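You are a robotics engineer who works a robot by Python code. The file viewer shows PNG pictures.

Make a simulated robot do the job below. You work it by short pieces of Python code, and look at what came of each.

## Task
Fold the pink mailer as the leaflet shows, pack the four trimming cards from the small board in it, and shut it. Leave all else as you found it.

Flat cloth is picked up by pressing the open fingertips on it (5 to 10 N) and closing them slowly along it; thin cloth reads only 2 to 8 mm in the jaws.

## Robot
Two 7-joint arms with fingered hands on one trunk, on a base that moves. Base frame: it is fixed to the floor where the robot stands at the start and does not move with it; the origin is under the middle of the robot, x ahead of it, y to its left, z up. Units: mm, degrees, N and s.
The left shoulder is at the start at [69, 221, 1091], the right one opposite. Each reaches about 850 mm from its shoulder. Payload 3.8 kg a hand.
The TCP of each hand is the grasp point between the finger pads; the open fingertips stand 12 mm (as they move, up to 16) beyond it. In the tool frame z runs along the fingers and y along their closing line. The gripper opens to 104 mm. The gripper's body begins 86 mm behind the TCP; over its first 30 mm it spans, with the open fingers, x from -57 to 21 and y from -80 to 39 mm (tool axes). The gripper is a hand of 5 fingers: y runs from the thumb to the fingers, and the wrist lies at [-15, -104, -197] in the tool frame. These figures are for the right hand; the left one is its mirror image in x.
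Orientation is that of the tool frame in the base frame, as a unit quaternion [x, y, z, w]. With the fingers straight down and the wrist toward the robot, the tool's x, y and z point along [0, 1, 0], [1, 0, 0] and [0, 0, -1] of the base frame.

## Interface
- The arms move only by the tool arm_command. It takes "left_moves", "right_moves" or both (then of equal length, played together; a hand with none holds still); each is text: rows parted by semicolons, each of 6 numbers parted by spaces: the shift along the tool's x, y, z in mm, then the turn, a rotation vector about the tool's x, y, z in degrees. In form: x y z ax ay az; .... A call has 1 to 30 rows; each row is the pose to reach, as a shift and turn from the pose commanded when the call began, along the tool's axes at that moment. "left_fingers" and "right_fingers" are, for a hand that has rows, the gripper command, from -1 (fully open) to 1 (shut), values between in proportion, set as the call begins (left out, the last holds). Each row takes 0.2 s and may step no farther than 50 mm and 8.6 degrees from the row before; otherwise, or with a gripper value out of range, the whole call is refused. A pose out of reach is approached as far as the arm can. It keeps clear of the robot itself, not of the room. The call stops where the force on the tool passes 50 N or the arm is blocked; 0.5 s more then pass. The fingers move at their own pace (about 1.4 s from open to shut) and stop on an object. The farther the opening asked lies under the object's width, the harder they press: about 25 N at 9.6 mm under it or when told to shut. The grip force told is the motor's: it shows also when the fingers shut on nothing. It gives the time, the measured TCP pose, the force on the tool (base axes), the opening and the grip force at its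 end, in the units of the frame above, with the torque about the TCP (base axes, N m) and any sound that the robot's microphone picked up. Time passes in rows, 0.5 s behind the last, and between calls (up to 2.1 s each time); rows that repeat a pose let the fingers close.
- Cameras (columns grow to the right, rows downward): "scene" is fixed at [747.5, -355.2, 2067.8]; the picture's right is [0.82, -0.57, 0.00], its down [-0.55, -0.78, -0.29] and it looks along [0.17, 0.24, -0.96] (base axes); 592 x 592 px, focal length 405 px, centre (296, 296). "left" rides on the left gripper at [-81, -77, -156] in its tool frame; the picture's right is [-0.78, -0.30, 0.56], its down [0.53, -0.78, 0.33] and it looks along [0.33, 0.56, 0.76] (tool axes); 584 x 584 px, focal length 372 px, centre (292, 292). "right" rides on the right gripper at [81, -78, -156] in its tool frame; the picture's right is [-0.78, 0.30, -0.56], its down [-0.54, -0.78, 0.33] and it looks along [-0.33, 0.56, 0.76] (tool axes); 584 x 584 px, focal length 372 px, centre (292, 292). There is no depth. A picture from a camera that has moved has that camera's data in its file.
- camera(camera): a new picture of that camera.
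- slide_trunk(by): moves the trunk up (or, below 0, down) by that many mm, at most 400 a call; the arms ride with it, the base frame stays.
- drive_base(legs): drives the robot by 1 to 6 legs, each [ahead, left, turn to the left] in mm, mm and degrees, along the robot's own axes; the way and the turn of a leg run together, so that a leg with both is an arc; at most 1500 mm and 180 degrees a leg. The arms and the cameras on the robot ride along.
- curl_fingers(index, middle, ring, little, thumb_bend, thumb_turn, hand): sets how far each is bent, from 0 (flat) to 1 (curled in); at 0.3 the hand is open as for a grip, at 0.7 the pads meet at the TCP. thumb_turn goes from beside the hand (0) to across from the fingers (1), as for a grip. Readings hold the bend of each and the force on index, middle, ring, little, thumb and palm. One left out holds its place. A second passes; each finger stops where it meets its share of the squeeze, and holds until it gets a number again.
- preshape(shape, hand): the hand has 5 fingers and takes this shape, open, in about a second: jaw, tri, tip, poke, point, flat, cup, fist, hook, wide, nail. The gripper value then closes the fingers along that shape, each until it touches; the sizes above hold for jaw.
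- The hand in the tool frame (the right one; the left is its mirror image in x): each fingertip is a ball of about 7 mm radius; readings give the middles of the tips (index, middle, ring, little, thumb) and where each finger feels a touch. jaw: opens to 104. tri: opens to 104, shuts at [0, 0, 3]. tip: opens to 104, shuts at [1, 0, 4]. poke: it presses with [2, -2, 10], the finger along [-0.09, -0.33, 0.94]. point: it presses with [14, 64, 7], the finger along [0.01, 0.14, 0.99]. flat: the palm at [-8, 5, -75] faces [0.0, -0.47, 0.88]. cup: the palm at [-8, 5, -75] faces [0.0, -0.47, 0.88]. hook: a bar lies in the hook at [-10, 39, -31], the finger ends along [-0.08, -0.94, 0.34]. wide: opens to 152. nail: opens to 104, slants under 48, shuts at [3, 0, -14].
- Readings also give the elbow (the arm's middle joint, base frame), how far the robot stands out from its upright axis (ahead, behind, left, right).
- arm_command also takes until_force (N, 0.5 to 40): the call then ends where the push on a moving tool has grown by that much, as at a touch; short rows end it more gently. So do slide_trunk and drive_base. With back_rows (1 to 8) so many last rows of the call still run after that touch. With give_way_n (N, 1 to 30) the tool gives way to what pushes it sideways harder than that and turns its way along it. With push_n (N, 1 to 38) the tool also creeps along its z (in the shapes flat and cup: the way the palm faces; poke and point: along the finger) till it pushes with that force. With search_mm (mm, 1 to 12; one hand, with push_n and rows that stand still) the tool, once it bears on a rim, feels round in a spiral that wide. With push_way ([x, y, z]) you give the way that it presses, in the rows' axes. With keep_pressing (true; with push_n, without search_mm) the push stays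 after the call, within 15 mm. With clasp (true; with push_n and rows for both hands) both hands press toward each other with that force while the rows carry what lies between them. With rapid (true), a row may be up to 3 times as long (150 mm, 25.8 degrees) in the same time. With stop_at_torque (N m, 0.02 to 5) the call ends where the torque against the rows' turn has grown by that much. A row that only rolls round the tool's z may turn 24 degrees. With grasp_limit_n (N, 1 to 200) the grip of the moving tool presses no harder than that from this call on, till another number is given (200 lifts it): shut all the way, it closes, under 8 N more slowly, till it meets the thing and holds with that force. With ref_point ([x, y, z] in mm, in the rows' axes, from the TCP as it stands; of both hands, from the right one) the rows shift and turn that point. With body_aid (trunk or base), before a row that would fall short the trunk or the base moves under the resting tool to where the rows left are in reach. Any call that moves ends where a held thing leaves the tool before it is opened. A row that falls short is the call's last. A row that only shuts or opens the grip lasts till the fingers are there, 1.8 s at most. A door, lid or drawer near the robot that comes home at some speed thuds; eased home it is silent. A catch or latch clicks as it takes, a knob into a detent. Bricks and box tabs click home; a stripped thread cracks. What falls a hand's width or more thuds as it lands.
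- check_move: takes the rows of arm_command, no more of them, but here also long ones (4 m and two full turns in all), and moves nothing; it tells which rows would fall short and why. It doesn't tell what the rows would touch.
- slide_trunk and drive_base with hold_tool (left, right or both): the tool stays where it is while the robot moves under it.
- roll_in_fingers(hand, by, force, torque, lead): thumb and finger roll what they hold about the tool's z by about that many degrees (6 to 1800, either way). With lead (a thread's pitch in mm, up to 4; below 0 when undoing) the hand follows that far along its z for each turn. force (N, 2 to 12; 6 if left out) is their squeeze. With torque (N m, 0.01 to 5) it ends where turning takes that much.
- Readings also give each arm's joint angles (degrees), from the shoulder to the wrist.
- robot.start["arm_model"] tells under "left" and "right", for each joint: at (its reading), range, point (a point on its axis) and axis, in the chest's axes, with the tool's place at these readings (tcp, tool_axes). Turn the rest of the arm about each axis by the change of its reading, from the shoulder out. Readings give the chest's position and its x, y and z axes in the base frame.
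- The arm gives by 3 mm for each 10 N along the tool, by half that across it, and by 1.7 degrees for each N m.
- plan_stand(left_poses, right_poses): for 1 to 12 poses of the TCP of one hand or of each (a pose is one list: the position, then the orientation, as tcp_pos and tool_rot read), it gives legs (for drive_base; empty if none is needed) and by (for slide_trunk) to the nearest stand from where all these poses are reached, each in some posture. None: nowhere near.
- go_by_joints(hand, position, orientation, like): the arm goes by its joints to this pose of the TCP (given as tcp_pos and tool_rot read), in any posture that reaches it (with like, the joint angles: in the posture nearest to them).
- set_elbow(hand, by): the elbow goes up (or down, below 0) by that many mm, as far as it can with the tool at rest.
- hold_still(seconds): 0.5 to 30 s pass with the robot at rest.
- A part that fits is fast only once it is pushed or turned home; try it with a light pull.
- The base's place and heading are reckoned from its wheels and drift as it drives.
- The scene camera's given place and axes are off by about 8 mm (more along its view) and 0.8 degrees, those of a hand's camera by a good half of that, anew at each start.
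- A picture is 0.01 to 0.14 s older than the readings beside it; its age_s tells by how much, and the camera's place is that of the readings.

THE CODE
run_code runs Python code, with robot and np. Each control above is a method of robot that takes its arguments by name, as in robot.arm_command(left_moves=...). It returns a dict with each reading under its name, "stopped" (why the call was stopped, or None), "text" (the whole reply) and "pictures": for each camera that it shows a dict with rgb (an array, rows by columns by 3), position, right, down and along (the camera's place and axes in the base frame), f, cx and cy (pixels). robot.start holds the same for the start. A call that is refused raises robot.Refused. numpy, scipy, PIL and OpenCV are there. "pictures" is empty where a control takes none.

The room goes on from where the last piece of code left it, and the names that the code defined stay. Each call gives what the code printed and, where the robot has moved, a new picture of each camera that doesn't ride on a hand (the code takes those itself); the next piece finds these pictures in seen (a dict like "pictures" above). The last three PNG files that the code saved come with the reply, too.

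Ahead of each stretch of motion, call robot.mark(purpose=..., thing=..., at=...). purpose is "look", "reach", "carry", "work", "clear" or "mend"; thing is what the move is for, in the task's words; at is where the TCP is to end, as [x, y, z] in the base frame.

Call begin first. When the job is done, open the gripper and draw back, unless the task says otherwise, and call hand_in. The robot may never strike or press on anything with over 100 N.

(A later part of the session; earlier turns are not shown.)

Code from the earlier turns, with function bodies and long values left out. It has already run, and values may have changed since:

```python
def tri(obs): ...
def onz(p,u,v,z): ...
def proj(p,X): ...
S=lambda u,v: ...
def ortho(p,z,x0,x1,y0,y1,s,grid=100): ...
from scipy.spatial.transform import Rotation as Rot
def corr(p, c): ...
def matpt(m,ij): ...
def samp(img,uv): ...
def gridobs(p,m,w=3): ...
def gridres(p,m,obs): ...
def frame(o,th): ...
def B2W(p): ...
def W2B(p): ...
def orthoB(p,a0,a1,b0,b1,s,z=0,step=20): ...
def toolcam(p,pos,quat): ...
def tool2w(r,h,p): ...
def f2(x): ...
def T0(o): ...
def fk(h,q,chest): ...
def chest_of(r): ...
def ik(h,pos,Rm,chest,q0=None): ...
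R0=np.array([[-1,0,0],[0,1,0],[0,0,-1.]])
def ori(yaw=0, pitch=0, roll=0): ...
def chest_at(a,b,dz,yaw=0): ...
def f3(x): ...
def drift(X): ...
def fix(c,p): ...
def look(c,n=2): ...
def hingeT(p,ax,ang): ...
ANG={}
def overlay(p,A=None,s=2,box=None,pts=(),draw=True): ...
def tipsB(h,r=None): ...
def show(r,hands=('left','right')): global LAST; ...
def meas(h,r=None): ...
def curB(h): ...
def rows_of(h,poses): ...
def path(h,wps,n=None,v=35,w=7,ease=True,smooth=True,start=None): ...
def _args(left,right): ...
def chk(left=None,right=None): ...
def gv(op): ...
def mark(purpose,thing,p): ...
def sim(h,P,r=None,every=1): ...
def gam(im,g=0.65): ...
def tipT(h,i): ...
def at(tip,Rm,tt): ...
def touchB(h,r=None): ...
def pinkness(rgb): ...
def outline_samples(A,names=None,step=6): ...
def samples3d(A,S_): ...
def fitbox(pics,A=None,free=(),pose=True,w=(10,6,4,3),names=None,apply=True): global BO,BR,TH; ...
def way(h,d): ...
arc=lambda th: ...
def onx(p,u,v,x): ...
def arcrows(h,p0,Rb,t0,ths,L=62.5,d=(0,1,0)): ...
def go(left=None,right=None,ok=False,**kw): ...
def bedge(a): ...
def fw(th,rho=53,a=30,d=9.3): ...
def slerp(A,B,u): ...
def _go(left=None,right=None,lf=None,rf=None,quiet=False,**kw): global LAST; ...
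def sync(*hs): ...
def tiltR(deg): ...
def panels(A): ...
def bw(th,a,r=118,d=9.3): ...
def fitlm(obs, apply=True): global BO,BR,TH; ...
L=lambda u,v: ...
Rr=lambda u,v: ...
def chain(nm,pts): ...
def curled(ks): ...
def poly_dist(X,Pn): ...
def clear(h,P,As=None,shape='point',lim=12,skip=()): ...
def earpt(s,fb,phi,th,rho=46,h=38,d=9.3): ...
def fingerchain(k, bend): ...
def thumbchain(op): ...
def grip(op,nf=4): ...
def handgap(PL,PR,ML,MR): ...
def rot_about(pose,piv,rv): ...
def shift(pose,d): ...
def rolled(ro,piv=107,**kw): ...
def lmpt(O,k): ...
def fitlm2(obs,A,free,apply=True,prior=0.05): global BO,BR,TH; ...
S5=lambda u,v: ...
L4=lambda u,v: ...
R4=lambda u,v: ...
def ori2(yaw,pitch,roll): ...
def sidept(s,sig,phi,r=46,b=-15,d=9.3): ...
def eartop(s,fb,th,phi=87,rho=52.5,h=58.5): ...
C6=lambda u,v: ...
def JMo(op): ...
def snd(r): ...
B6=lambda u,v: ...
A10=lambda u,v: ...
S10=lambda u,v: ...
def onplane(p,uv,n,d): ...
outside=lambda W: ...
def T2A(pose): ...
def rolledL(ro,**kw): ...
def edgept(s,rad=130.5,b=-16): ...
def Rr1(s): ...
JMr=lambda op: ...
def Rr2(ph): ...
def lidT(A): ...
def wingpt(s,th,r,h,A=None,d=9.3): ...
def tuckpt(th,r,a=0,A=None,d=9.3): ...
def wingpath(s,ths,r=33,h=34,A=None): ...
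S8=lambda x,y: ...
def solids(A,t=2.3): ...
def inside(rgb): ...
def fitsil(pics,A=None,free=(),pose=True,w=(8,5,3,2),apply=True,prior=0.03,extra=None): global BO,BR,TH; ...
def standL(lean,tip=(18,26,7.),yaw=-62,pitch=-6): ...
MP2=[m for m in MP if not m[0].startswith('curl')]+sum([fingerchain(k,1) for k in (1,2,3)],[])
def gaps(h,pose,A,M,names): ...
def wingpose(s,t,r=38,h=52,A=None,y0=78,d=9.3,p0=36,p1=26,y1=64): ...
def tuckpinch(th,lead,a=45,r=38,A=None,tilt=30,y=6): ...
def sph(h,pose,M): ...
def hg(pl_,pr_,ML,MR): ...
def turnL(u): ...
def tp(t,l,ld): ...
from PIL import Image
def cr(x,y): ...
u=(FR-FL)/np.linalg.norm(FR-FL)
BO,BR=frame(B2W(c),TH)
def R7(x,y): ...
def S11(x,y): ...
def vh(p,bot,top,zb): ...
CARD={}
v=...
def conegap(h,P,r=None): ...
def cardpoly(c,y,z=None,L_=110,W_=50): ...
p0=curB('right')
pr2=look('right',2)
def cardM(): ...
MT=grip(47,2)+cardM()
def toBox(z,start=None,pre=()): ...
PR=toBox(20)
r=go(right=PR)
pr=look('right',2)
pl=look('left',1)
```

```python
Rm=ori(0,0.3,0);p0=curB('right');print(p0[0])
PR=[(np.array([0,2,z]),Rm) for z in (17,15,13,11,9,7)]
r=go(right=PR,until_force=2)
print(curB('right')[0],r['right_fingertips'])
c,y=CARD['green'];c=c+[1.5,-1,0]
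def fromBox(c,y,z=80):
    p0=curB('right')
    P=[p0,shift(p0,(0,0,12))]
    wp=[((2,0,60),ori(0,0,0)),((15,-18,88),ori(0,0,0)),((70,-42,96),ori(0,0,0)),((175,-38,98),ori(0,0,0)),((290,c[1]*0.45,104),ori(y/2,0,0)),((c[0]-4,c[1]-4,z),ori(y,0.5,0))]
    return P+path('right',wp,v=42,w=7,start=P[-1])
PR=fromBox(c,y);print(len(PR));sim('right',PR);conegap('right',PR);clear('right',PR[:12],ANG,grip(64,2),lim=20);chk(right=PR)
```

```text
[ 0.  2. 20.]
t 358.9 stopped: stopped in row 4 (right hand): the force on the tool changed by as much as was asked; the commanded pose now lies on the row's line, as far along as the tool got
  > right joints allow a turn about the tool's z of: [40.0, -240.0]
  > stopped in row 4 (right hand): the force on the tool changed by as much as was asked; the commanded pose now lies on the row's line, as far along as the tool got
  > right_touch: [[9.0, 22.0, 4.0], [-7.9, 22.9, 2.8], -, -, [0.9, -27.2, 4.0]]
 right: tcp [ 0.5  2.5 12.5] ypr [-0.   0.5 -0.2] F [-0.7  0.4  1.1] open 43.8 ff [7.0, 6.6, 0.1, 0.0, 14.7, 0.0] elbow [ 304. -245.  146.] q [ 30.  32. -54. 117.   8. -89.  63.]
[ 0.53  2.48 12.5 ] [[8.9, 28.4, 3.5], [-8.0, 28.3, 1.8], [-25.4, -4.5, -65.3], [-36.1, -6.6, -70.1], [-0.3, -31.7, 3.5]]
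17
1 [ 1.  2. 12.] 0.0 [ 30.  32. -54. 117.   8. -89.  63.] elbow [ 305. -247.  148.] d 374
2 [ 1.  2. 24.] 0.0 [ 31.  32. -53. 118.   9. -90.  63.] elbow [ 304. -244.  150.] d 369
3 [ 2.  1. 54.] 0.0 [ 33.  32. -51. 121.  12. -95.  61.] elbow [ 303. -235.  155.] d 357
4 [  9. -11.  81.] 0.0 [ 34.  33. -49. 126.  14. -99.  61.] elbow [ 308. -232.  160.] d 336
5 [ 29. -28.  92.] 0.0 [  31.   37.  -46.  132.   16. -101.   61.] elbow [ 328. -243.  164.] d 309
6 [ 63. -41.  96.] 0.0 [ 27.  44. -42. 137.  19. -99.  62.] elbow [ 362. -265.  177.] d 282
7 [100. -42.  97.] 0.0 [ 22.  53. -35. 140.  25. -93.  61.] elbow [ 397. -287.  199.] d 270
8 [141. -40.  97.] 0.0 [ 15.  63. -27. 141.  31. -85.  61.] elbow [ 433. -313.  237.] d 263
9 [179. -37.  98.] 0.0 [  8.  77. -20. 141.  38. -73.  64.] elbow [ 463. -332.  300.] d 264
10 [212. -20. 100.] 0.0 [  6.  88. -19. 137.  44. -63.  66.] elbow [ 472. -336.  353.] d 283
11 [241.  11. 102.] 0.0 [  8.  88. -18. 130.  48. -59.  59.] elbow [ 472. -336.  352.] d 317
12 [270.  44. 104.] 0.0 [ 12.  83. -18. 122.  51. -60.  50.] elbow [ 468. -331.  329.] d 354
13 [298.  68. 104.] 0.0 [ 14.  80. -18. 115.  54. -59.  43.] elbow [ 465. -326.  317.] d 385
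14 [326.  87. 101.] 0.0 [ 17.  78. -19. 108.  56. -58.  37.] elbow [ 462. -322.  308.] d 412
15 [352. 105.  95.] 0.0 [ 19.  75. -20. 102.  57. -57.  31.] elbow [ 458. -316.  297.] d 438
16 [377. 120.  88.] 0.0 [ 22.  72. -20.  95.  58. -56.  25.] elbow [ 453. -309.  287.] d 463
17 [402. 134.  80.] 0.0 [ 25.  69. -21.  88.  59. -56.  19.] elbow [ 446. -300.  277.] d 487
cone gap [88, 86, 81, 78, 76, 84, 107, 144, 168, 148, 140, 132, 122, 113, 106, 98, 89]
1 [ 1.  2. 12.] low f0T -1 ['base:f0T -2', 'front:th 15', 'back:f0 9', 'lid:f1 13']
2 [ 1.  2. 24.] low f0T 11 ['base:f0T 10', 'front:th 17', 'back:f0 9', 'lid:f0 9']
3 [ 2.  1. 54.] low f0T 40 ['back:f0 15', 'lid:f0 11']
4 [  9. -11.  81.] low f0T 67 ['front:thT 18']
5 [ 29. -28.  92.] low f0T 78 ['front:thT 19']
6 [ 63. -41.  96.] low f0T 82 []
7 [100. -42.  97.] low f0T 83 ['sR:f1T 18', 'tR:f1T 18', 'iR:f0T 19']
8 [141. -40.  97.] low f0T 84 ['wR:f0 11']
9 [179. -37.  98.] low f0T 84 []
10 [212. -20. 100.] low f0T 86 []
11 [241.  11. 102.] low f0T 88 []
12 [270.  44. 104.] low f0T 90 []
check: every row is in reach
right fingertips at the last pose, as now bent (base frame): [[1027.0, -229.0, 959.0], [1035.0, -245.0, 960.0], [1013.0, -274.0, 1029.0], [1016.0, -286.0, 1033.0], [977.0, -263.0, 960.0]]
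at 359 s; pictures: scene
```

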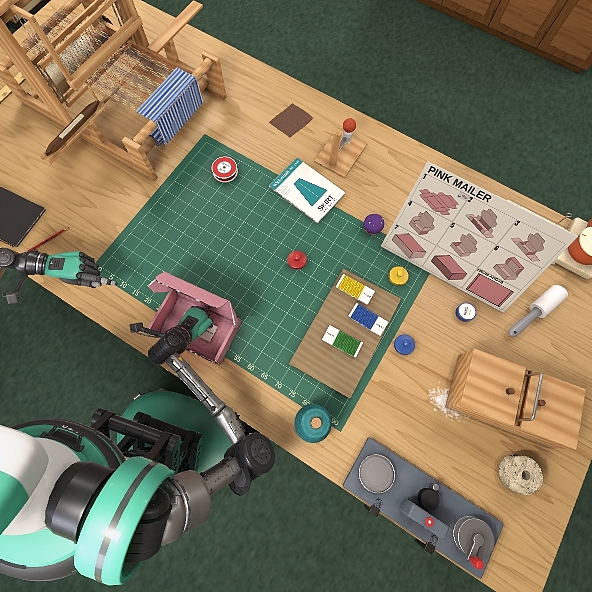

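```python
def fromBox(c,y,z=80,pit=0.5):
    p0=curB('right')
    P=[p0,shift(p0,(0,0,10))]
    wp=[((2,0,max(60,p0[0][2]+32)),ori(0,0,0)),((15,-18,90),ori(0,0,0)),((70,-45,97),ori(0,0,0)),((175,-42,98),ori(0,0,0)),((290,c[1]*0.45,104),ori(y/2,0,0)),((c[0]-4,c[1]-4,z),ori(y,pit,0))]
    return P+path('right',wp,v=42,w=7,start=P[-1])
PR=fromBox(c,y);chk(right=PR)
mark('reach','green trimming card',(c[0],c[1],19))
r=go(right=PR,rf=gv(64))
pr=look('right',2);ps=look('scene',2)
Image.fromarray(np.hstack([overlay(pr,s=1.6,draw=False,pts=cardpoly(c,y)),overlay(ps,s=5.84,box=(120,240,280,400))[:934]])).save('/tmp/a.png')
PR=path('right',[((c[0],c[1],40),ori(y,1,0)),((c[0],c[1],18.3),ori(y,1,0))],n=4);sim('right',PR);conegap('right',PR)
```

```text
check: every row is in reach
right fingertips at the last pose, as now bent (base frame): [[1027.0, -229.0, 959.0], [1035.0, -245.0, 960.0], [1013.0, -274.0, 1029.0], [1016.0, -286.0, 1033.0], [977.0, -263.0, 960.0]]
t 363.7 stopped: None
  > right joints allow a turn about the tool's z of: [130.0, -80.0]
 right: tcp [401.3 133.8  80.7] ypr [-4.2  0.5 -0.1] F [ 0.7 -1.  -0.8] open 65.6 ff [0.0, 0.0, 0.0, 0.0, 0.1, 0.0] elbow [ 441. -302.  265.] q [ 22.  68. -17.  89.  58. -58.  18.]
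1 [404. 136.  66.] 0.0 [ 22.  66. -17.  87.  57. -56.  17.] elbow [ 440. -299.  259.] d 492
2 [406. 138.  49.] 0.0 [ 22.  65. -18.  85.  56. -54.  16.] elbow [ 437. -299.  253.] d 497
3 [406. 138.  32.] 0.0 [ 21.  64. -19.  84.  55. -52.  16.] elbow [ 434. -299.  246.] d 502
4 [406. 138.  18.] 0.0 [ 21.  63. -19.  82.  55. -51.  16.] elbow [ 431. -298.  241.] d 506
cone gap [73, 61, 48, 38]
at 364 s; pictures: scene, a.png
```

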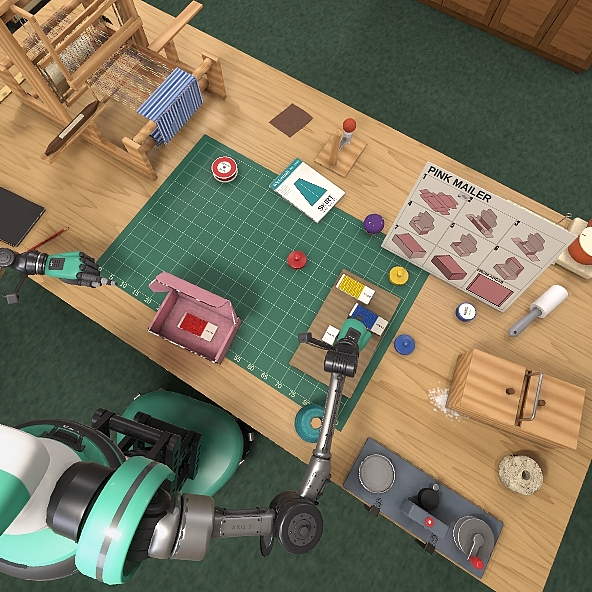

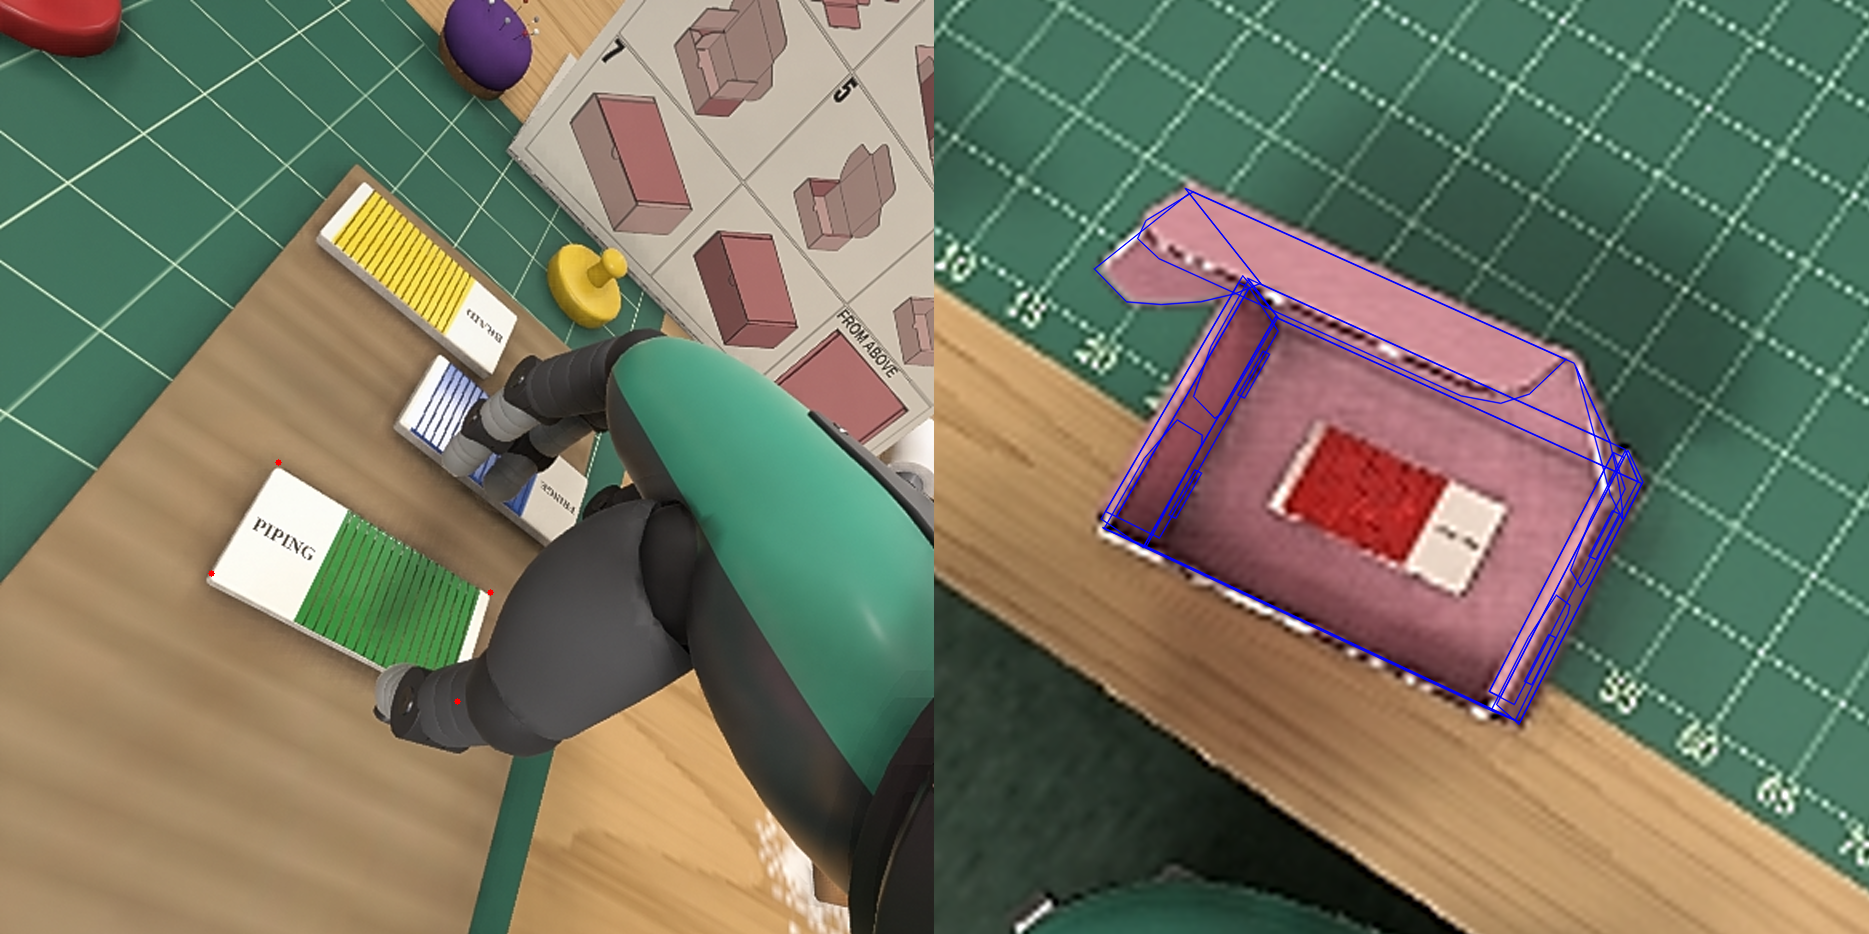

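```python
c=c+[-0.7,-1.2,0]
PR=path('right',[((c[0],c[1],40),ori(y,1,0)),((c[0],c[1],18.6),ori(y,1,0))],n=4)
r=go(right=PR)
print(r['right_wrist_force'])
r=go(right=[curB('right')],rf=1,grasp_limit_n=14)
def toBox(z,start=None,pre=()):
    p0,R_=curB('right');y0=Rot.from_matrix(R_@R0.T).as_euler('ZXY',degrees=True)[0]
    P=[shift((p0,R_),(0,0,5)),shift((p0,R_),(-2,-2,18))]
    wp=[((p0[0]-30,p0[1]-20,60),ori(y0,0.5,0)),((280,min(p0[1]*0.3,70),92),ori(y0/2,0,0)),((175,-44,97),ori(0,0,0)),((60,-42,97),ori(0,0,0)),((8,-8,90),ori(0,0,0)),((0,2,max(55,z+18)),ori(0,1,0)),((0,2,z),ori(0,1,0))]
    return P+path('right',wp,v=42,w=7,start=P[-1])
PR=toBox(29);print(len(PR));conegap('right',PR);clear('right',PR[8:],ANG,MT,lim=20);chk(right=PR)
pr=look('right',1);Image.fromarray(overlay(pr,s=2,draw=False)).save('/tmp/a.png')
```

```text
t 365.0 stopped: None
  > right joints allow a turn about the tool's z of: [120.0, -70.0]
  > right_touch: [-, -, -, -, [4.2, -46.5, 12.4]]
 right: tcp [405.4 136.1  18.3] ypr [-4.3  0.7 -0.1] F [-0.2 -0.3 -0.2] open 65.7 ff [0.1, 0.0, 0.1, 0.1, 0.7, 0.0] elbow [ 433. -299.  241.] q [ 20.  63. -19.  83.  55. -51.  16.]
[-0.3, 0.0, -0.2]
t 366.7 stopped: None
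  > right joints allow a turn about the tool's z of: [120.0, -70.0]
  > left_mean force: [-0.15, -0.34, -0.31]
  > right_mean force: [-0.33, -0.12, 1.09]
  > right_touch: [[9.6, 21.8, 3.7], [-9.2, 21.5, 4.2], -, -, [-0.1, -29.1, 3.2]]
 right: tcp [405.1 135.9  18.5] ypr [-4.3  0.7 -0.1] F [-0.5 -1.   1. ] open 42.5 ff [7.1, 6.6, 0.0, 0.0, 15.1, 0.1] elbow [ 432. -299.  243.] q [ 20.  63. -19.  83.  55. -51.  16.]
17
cone gap [42, 52, 68, 81, 90, 103, 118, 130, 141, 163, 142, 109, 89, 82, 85, 89, 94]
1 [217. -24.  96.] low f0T 82 []
2 [183. -43.  97.] low f0T 82 []
3 [143. -44.  97.] low f0T 82 ['wR:f0 18', 'sR:card 19', 'tR:card 19', 'iR:card 19']
4 [101. -43.  97.] low f0T 82 ['sR:f1T 18', 'tR:f1T 18', 'iR:f0T 18']
5 [ 63. -42.  97.] low f0T 82 ['sR:card 19', 'tR:card 19', 'iR:card 19']
6 [ 29. -27.  95.] low f0T 80 []
7 [ 7. -7. 89.] low f0T 75 []
8 [ 0.  2. 59.] low f0T 45 ['lid:f0 13']
9 [ 0.  2. 29.] low f0T 15 ['base:f0T 14', 'back:f0 13', 'lid:f0 13']
check: every row is in reach
right fingertips at the last pose, as now bent (base frame): [[710.0, 54.0, 908.0], [719.0, 38.0, 909.0], [696.0, 7.0, 973.0], [702.0, -2.0, 979.0], [662.0, 16.0, 909.0]]
at 367 s; pictures: scene, a.png
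```

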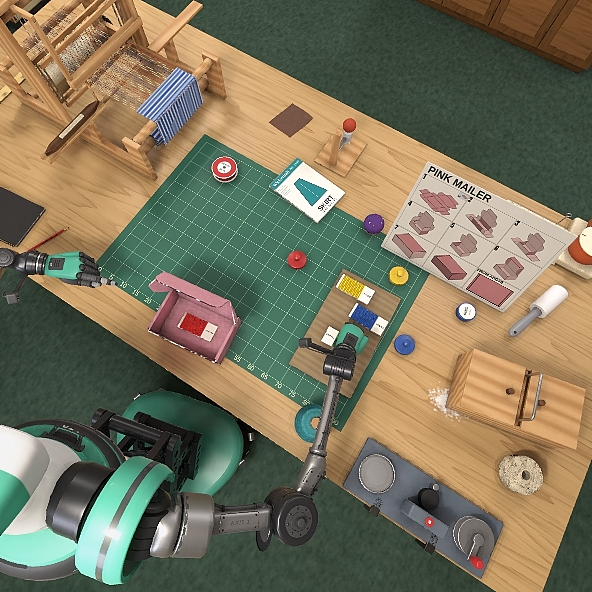

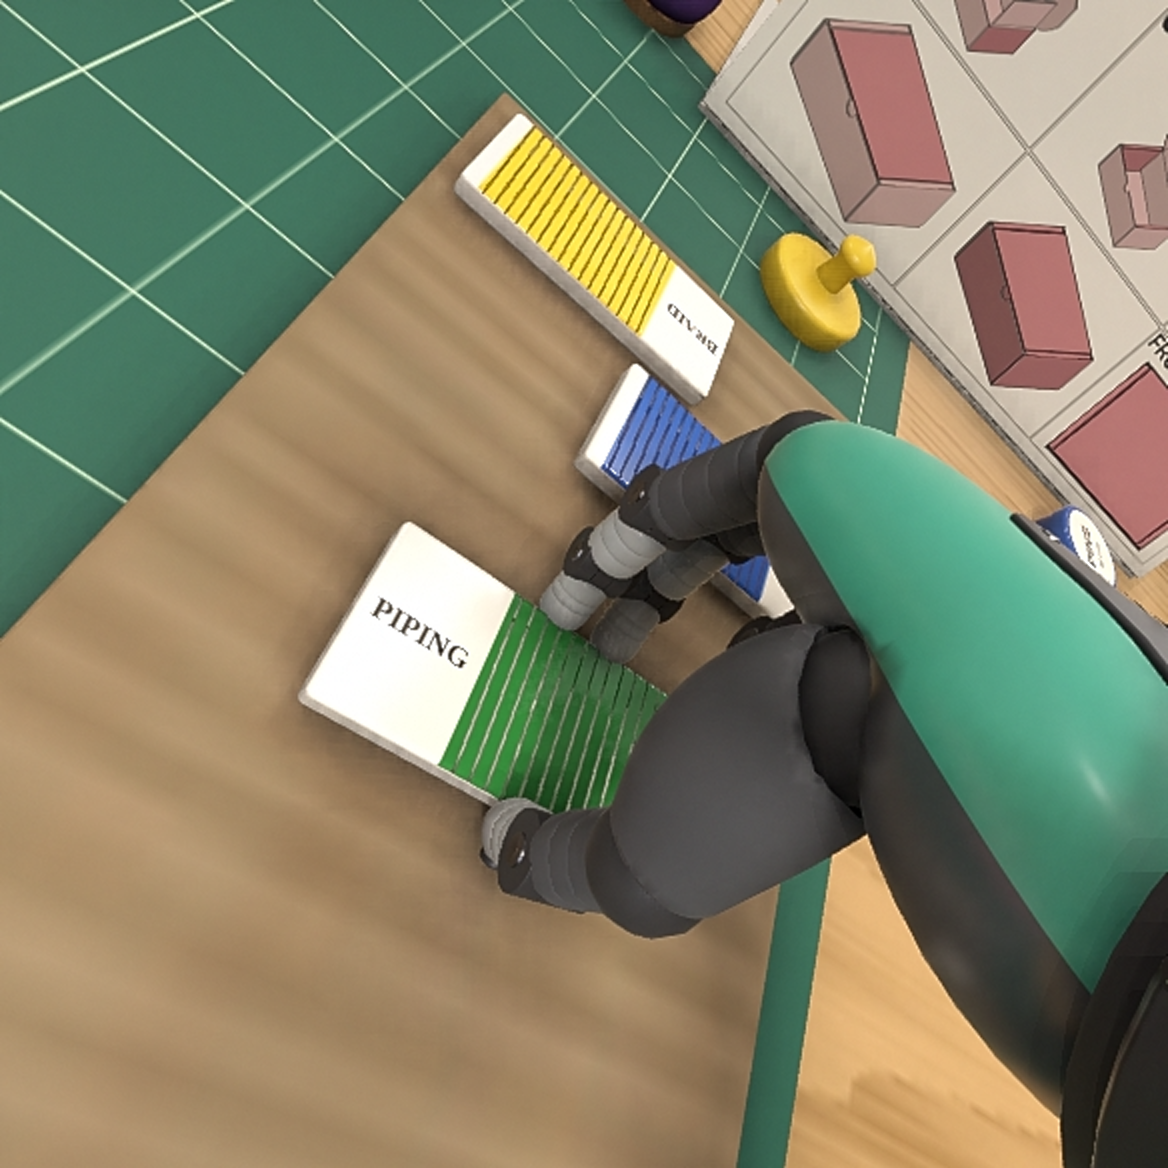

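```python
def toBox(z,db=2):
    p0,R_=curB('right');y0=Rot.from_matrix(R_@R0.T).as_euler('ZXY',degrees=True)[0]
    P=[shift((p0,R_),(0,0,5)),shift((p0,R_),(-2,-3,18))]
    wp=[((p0[0]-30,p0[1]-25,60),ori(y0,0.5,0)),((280,min(p0[1]*0.3,70),92),ori(y0/2,0,0)),((175,-44,97),ori(0,0,0)),((60,-42,97),ori(0,0,0)),((8,-8,90),ori(0,0,0)),((0,db,max(55,z+18)),ori(0,0.7,0)),((0,db,z),ori(0,0.7,0))]
    return P+path('right',wp,v=42,w=7,start=P[-1])
mark('carry','green trimming card',(0,3.5,22))
PR=toBox(30,3.5);r=go(right=PR)
PR=[(np.array([0,3.5,z]),ori(0,0.7,0)) for z in (27,25,23,21,19,17)]
r=go(right=PR,until_force=2)
pr=look('right',2);Image.fromarray(overlay(pr,s=2,draw=False)).save('/tmp/a.png')
c,y=CARD['blue'];c=c+[3,-2,0]
PR=fromBox(c,y);print(len(PR));sim('right',PR[8:]);conegap('right',PR);chk(right=PR)
P2=path('right',[((c[0],c[1],40),ori(y,1,0)),((c[0],c[1],18.5),ori(y,1,0))],n=4,start=PR[-1]);conegap('right',PR+P2);chk(right=PR+P2)
```

```text
t 371.3 stopped: None
  > right joints allow a turn about the tool's z of: [60.0, -240.0]
  > right_touch: [[8.7, 21.9, 3.9], [-8.8, 21.4, 3.8], -, -, [-0.4, -27.9, 2.9]]
 right: tcp [-0.2  3.  31.3] ypr [0.1 0.5 0.1] F [-0.4 -0.5 -0.7] open 42.2 ff [7.0, 6.8, 0.0, 0.0, 13.9, 0.1] elbow [ 303. -245.  149.] q [ 31.  32. -52. 119.   9. -91.  62.]
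t 373.1 stopped: stopped in row 6 (right hand): the force on the tool changed by as much as was asked; the commanded pose now lies on the row's line, as far along as the tool got
  > right joints allow a turn about the tool's z of: [40.0, -240.0]
  > stopped in row 6 (right hand): the force on the tool changed by as much as was asked; the commanded pose now lies on the row's line, as far along as the tool got
  > right_touch: [[8.6, 21.4, 3.7], [-8.9, 22.5, 3.9], -, -, [0.0, -28.2, 2.8]]
 right: tcp [ 0.8  2.3 21.1] ypr [0.1 0.6 0.1] F [-0.6  0.4  0.7] open 42.2 ff [7.2, 6.7, 0.0, 0.0, 14.2, 0.0] elbow [ 304. -246.  144.] q [ 30.  32. -52. 118.   8. -90.  62.]
19
1 [185. -40.  98.] 0.0 [ -6.  49.  -0. 142.  29. -87.  42.] elbow [ 406. -372.  177.] d 262
2 [213. -17. 100.] 0.0 [ -6.  50.   4. 137.  33. -85.  38.] elbow [ 409. -370.  182.] d 286
3 [238.  22. 102.] 0.0 [  1.  51.   2. 128.  35. -83.  35.] elbow [ 408. -348.  185.] d 327
4 [262.  66. 103.] 0.0 [ 10.  50.  -1. 118.  37. -81.  30.] elbow [ 402. -320.  187.] d 373
5 [288. 102. 104.] 0.0 [ 17.  49.  -4. 108.  38. -79.  26.] elbow [ 396. -297.  191.] d 413
6 [316. 128. 103.] 0.0 [ 22.  49.  -5. 100.  39. -77.  21.] elbow [ 392. -282.  196.] d 445
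7 [343. 152. 100.] 0.0 [ 27.  48.  -6.  91.  39. -75.  17.] elbow [ 388. -266.  201.] d 477
8 [371. 174.  96.] 0.0 [ 32.  47.  -8.  82.  40. -72.  12.] elbow [ 382. -250.  208.] d 506
9 [397. 193.  91.] 0.0 [ 37.  46.  -9.  73.  40. -69.   7.] elbow [ 376. -234.  216.] d 534
10 [423. 211.  86.] 0.0 [ 43.  44. -10.  63.  40. -66.   2.] elbow [ 368. -216.  227.] d 560
11 [449. 227.  80.] 0.0 [ 50.  43. -12.  51.  40. -63.  -5.] elbow [ 359. -196.  243.] d 586
cone gap [88, 86, 82, 78, 77, 88, 115, 152, 163, 148, 144, 119, 102, 92, 84, 76, 71, 67, 69]
check: every row is in reach
right fingertips at the last pose, as now bent (base frame): [[1131.0, -225.0, 960.0], [1138.0, -242.0, 960.0], [1113.0, -268.0, 1029.0], [1118.0, -280.0, 1034.0], [1079.0, -255.0, 960.0]]
cone gap [88, 86, 82, 78, 77, 88, 115, 152, 163, 148, 144, 119, 102, 92, 84, 76, 71, 67, 69, 64, 58, 52, 47]
check: every row is in reach
right fingertips at the last pose, as now bent (base frame): [[1137.0, -227.0, 899.0], [1143.0, -243.0, 899.0], [1118.0, -270.0, 967.0], [1122.0, -281.0, 972.0], [1084.0, -257.0, 899.0]]
at 373 s; pictures: scene, a.png
```

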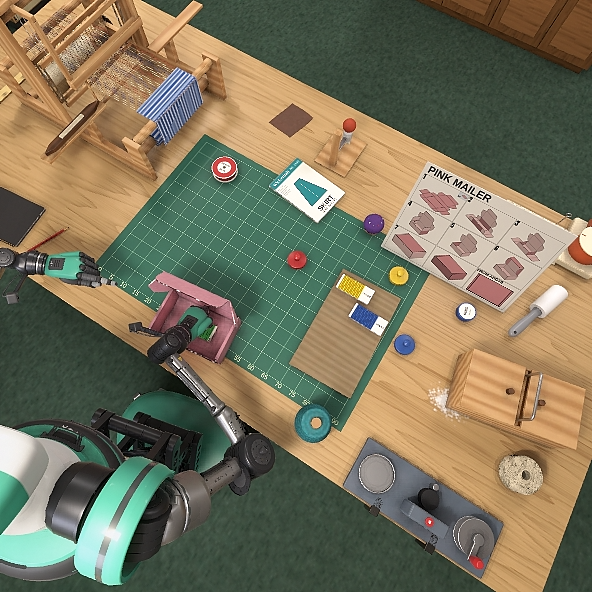

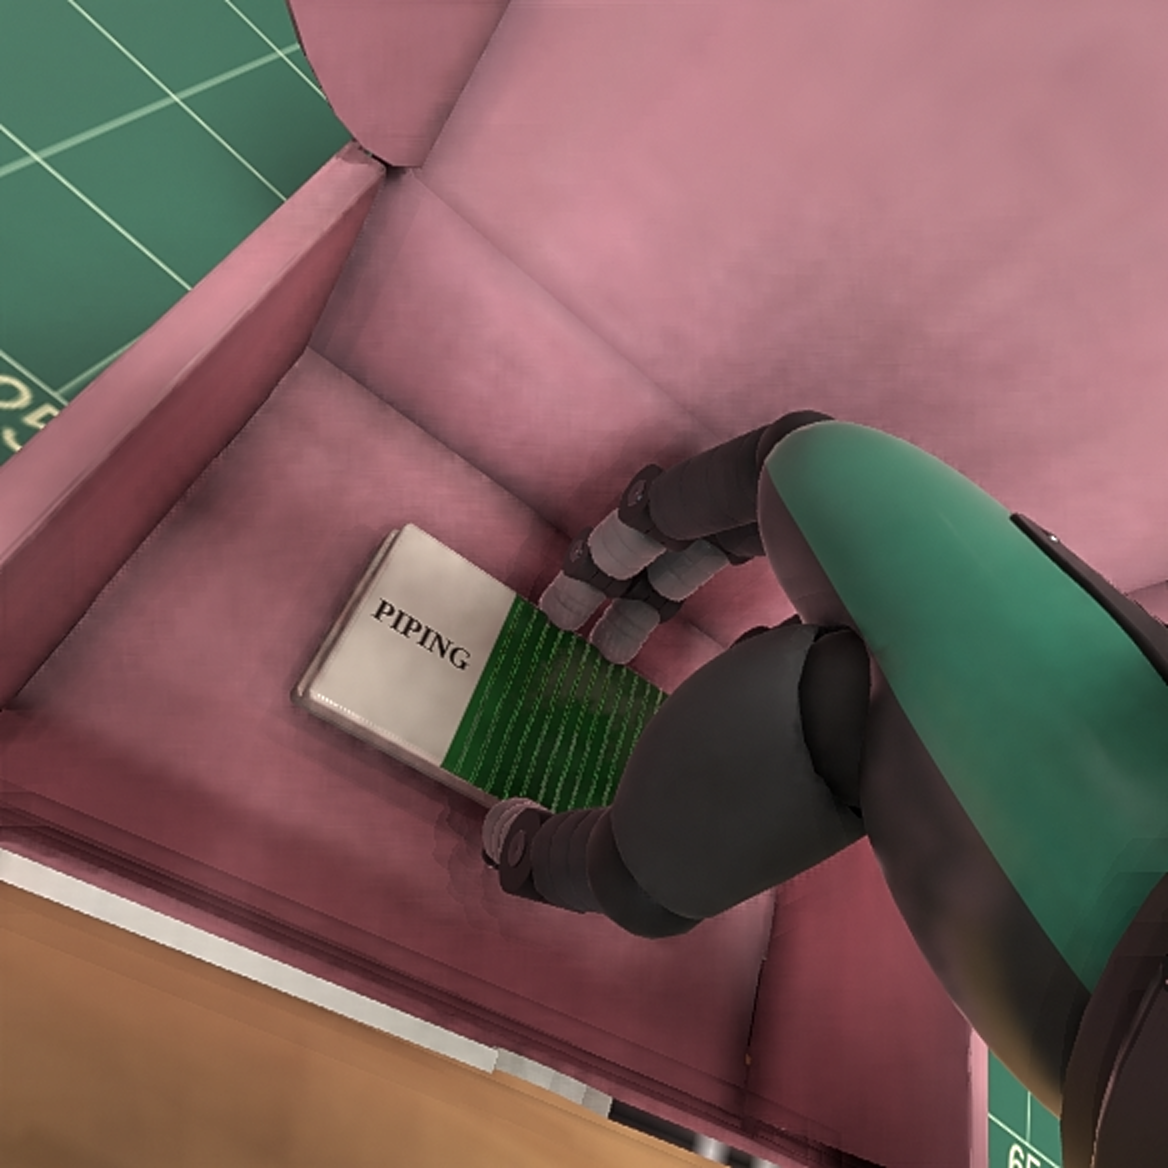

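```python
mark('reach','blue trimming card',(c[0],c[1],19))
PR=fromBox(c,y,z=66)
r=go(right=PR,rf=gv(64))
pr=look('right',2);ps=look('scene',2)
cy_,yy=CARD['yellow']
Image.fromarray(overlay(pr,s=3,draw=False,pts=cardpoly(c,y)+cardpoly(cy_,yy))).save('/tmp/a.png')
PR=path('right',[((c[0],c[1],40),ori(y,1,0)),((c[0],c[1],18.3),ori(y,1,0))],n=4);sim('right',PR);conegap('right',PR);chk(right=PR)
```

```text
t 378.2 stopped: None
  > right joints allow a turn about the tool's z of: [70.0, -30.0]
 right: tcp [449.4 225.1  66.2] ypr [-8.6  0.3  0.4] F [-0.9 -0.2 -0.4] open 65.3 ff [0.1, 0.0, 0.1, 0.0, 0.0, 0.1] elbow [ 374. -202.  254.] q [ 51.  48. -24.  50.  50. -58.  -1.]
1 [451. 229.  56.] 0.0 [ 51.  46. -24.  48.  49. -56.  -2.] elbow [ 371. -199.  251.] d 591
2 [452. 230.  42.] 0.0 [ 51.  45. -24.  46.  49. -54.  -3.] elbow [ 366. -196.  249.] d 595
3 [453. 231.  29.] 0.0 [ 51.  44. -24.  44.  50. -52.  -4.] elbow [ 363. -195.  246.] d 598
4 [453. 231.  18.] 0.0 [ 51.  44. -24.  42.  50. -50.  -5.] elbow [ 359. -193.  244.] d 601
cone gap [57, 53, 48, 44]
check: every row is in reach
right fingertips at the last pose, as now bent (base frame): [[1148.0, -222.0, 899.0], [1154.0, -239.0, 899.0], [1116.0, -271.0, 957.0], [1119.0, -282.0, 964.0], [1078.0, -259.0, 898.0]]
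at 378 s; pictures: scene, a.png
```

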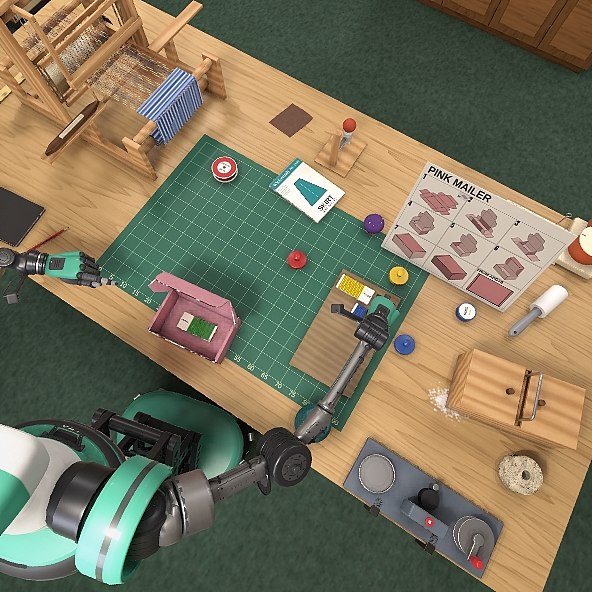

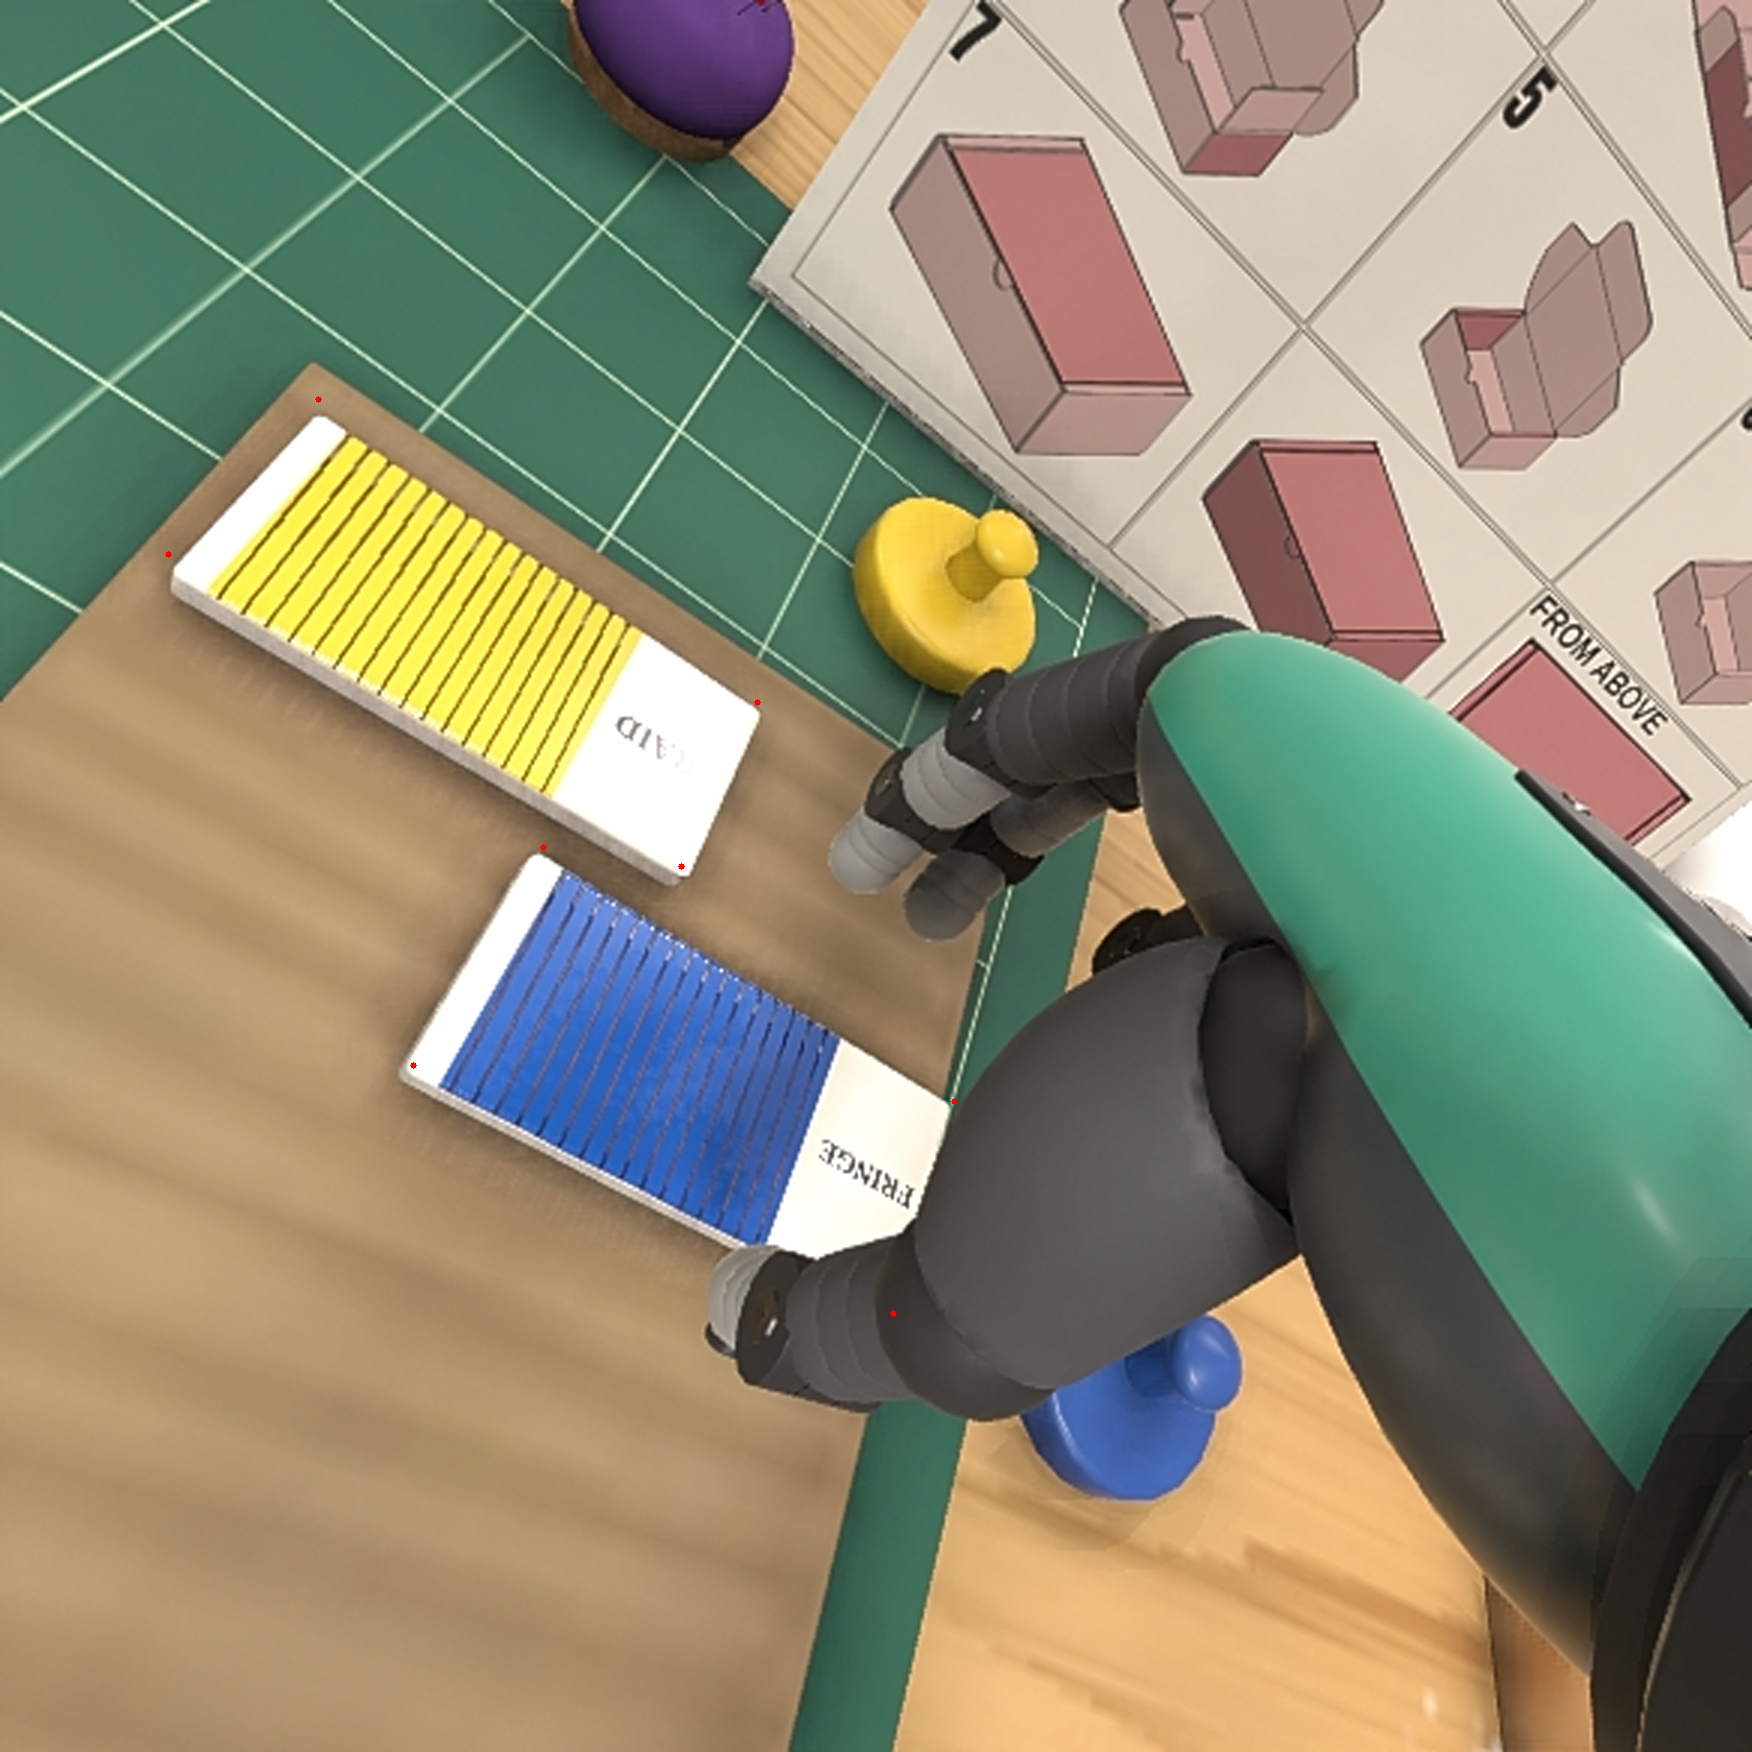

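```python
Bq=np.array([W2B(onz(pr,x/3,v/3,BO[2]+15.2)) for x,v in [(401,1068),(537,851),(954,1106)]]);print(Bq.round(1))
Yq=np.array([W2B(onz(pr,x/3,v/3,BO[2]+15.2)) for x,v in [(171,571),(690,877),(762,712),(322,413)]]);print(Yq.round(1))
c=(Bq[0]+Bq[2])/2;d=Bq[2]-Bq[1];y=np.degrees(np.arctan2(d[1],d[0]));print(c,y)
d=(Yq[1]-Yq[0]+Yq[2]-Yq[3])/2;CARD['yellow']=(Yq.mean(0),np.degrees(np.arctan2(d[1],d[0])));print(CARD['yellow'])
c=c+[2,0,0]
PR=path('right',[((c[0],c[1],40),ori(y,0.8,0)),((c[0],c[1],18.6),ori(y,0.8,0))],n=4)
r=go(right=PR)
assert abs(r['right_wrist_force'][2])<5
r=go(right=[curB('right')],rf=1,grasp_limit_n=14)
pr=look('right',1);Image.fromarray(overlay(pr,s=2,draw=False)).save('/tmp/a.png')
PR=toBox(37);print(len(PR));conegap('right',PR);chk(right=PR)
```

```text
[[392.5 212.4  15.2]
 [400.7 261.7  15.2]
 [510.2 245.8  15.2]]
[[323.1 282.7  15.2]
 [432.6 271.1  15.2]
 [437.8 320.1  15.2]
 [329.1 332.4  15.2]]
[451.34 229.13  15.2 ] -8.260134227255772
(array([380.65, 301.56,  15.2 ]), np.float64(-6.2466913328351295))
t 379.4 stopped: None
  > right joints allow a turn about the tool's z of: [60.0, -10.0]
 right: tcp [453.6 227.9  20.8] ypr [-8.6  0.8 -0.2] F [ 0.2 -0.6  0.1] open 65.3 ff [0.0, 0.1, 0.0, 0.0, 0.0, 0.0] elbow [ 360. -194.  245.] q [ 51.  44. -24.  43.  49. -51.  -5.]
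t 380.7 stopped: None
  > right joints allow a turn about the tool's z of: [60.0, -10.0]
  > left_mean force: [0.19, -0.14, 0.02]
  > right_mean force: [0.02, 0.06, -0.09]
  > right_touch: [[9.5, 22.0, 4.2], [-8.8, 23.2, 4.2], -, -, [0.1, -27.7, 4.1]]
 right: tcp [453.7 227.8  20.5] ypr [-8.6  0.8 -0.2] F [0.  0.2 0.3] open 44.5 ff [4.2, 4.7, 0.0, 0.1, 9.1, 0.0] elbow [ 359. -193.  243.] q [ 51.  44. -24.  43.  49. -51.  -5.]
19
cone gap [46, 49, 51, 56, 61, 70, 81, 94, 109, 130, 142, 159, 148, 116, 93, 85, 86, 90, 95]
check: every row is in reach
right fingertips at the last pose, as now bent (base frame): [[711.0, 56.0, 916.0], [720.0, 40.0, 916.0], [697.0, 9.0, 977.0], [702.0, -2.0, 984.0], [664.0, 18.0, 917.0]]
at 381 s; pictures: scene, a.png
```

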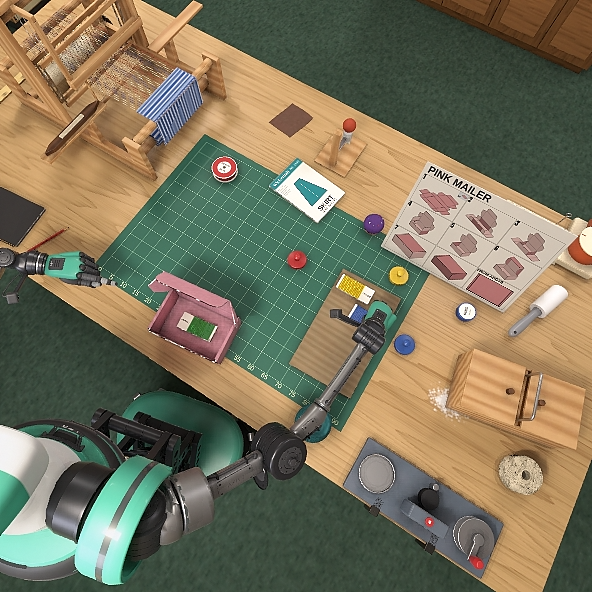

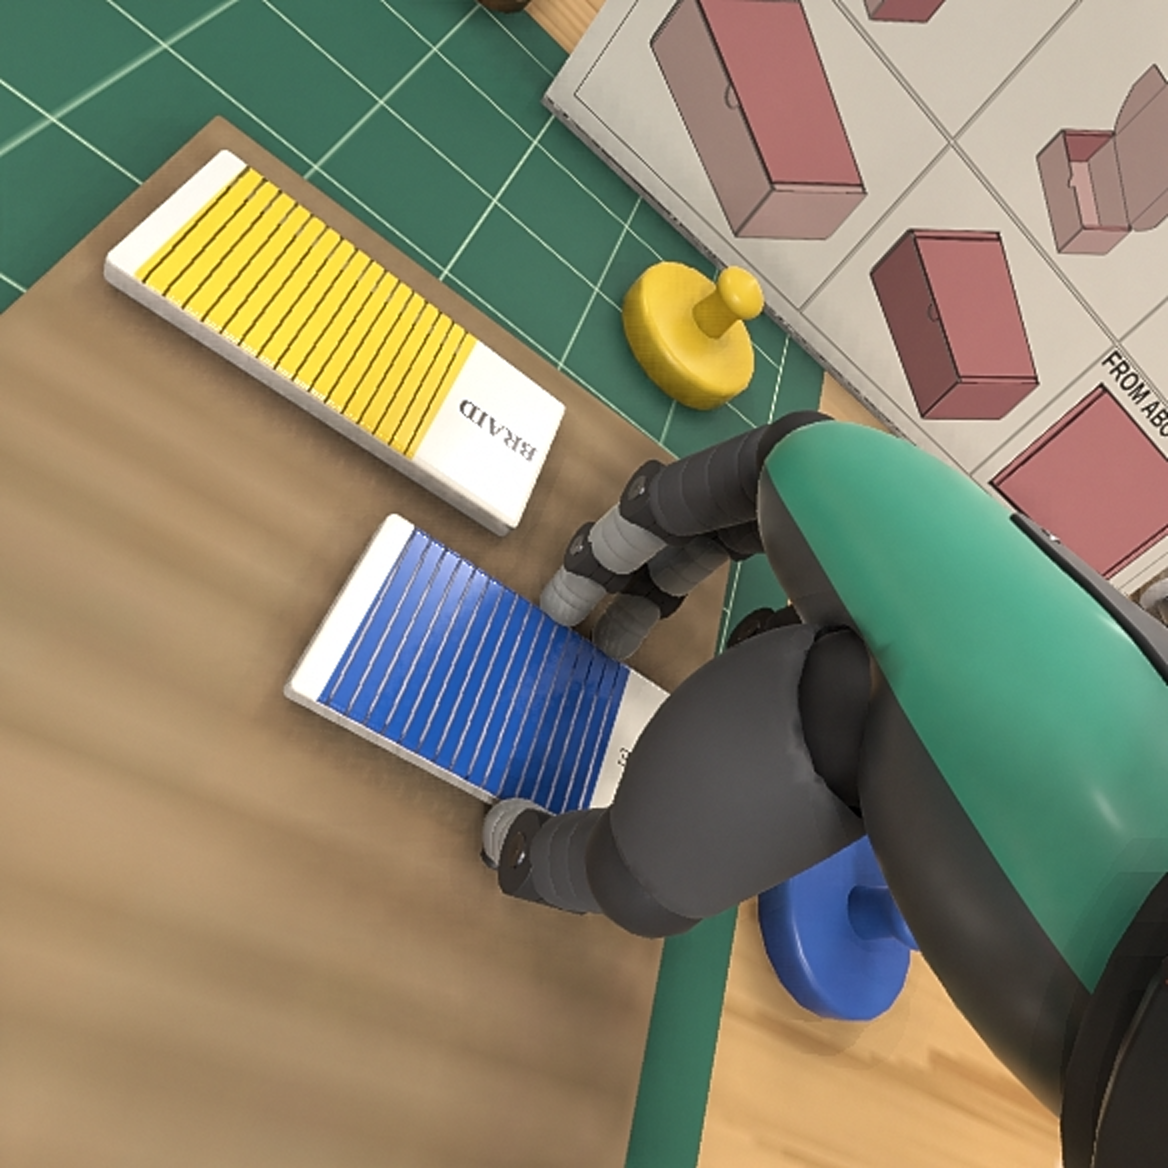

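```python
mark('carry','blue trimming card',(2,3,31))
PR=toBox(38,3);PR[-2]=shift(PR[-2],(1.5,0,0));PR[-1]=shift(PR[-1],(1.5,0,0));r=go(right=PR)
PR=[(np.array([1.5,3,z]),ori(0,0.7,0)) for z in (35,33,31,29,27,25)]
r=go(right=PR,until_force=2)
pr=look('right',2);Image.fromarray(overlay(pr,s=2,draw=False)).save('/tmp/a.png')
c,y=CARD['yellow']
u=np.array([np.cos(np.radians(y)),np.sin(np.radians(y)),0]);v=np.array([-u[1],u[0],0])
for off,pit in ((0,1),(15,1),(20,1),(22,2),(25,3)):
    g=c-v*off;PR=fromBox(g,y,z=50,pit=pit);P2=[(np.array([g[0],g[1],z]),ori(y,pit,0)) for z in (35,19)]
    print(off,pit);sim('right',PR+P2,every=99);conegap('right',PR+P2);chk(right=PR+P2)
```

```text
t 383.9 stopped: stopped in row 14 (right hand): the held thing left the tool; the commanded pose is now the measured one
  > right joints allow a turn about the tool's z of: [40.0, -40.0]
  > stopped in row 14 (right hand): the held thing left the tool; the commanded pose is now the measured one
 right: tcp [171.3 -45.9  97.6] ypr [-0.7  0.2  0.1] F [0.3 0.1 0.1] open 13.4 ff [0.0, 0.0, 0.0, 0.0, 0.0, 0.0] elbow [ 455. -338.  272.] q [  4.  71. -16. 143.  34. -78.  63.]
Traceback (most recent call last):
  File "code222", line 3, in <module>
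    PR=toBox(38,3);PR[-2]=shift(PR[-2],(1.5,0,0));PR[-1]=shift(PR[-1],(1.5,0,0));r=go(right=PR)
                                                                                   ~~^^^^^^^^^^
  File "code48", line 5, in go
    if r['stopped'] and not ok and 'until_force' not in kw: raise RuntimeError('stopped: '+r['stopped'])
                                                            ^^^^^^^^^^^^^^^^^^^^^^^^^^^^^^^^^^^^^^^^^^^^
RuntimeError: stopped: stopped in row 14 (right hand): the held thing left the tool; the commanded pose is now the measured one
at 384 s; pictures: scene
```

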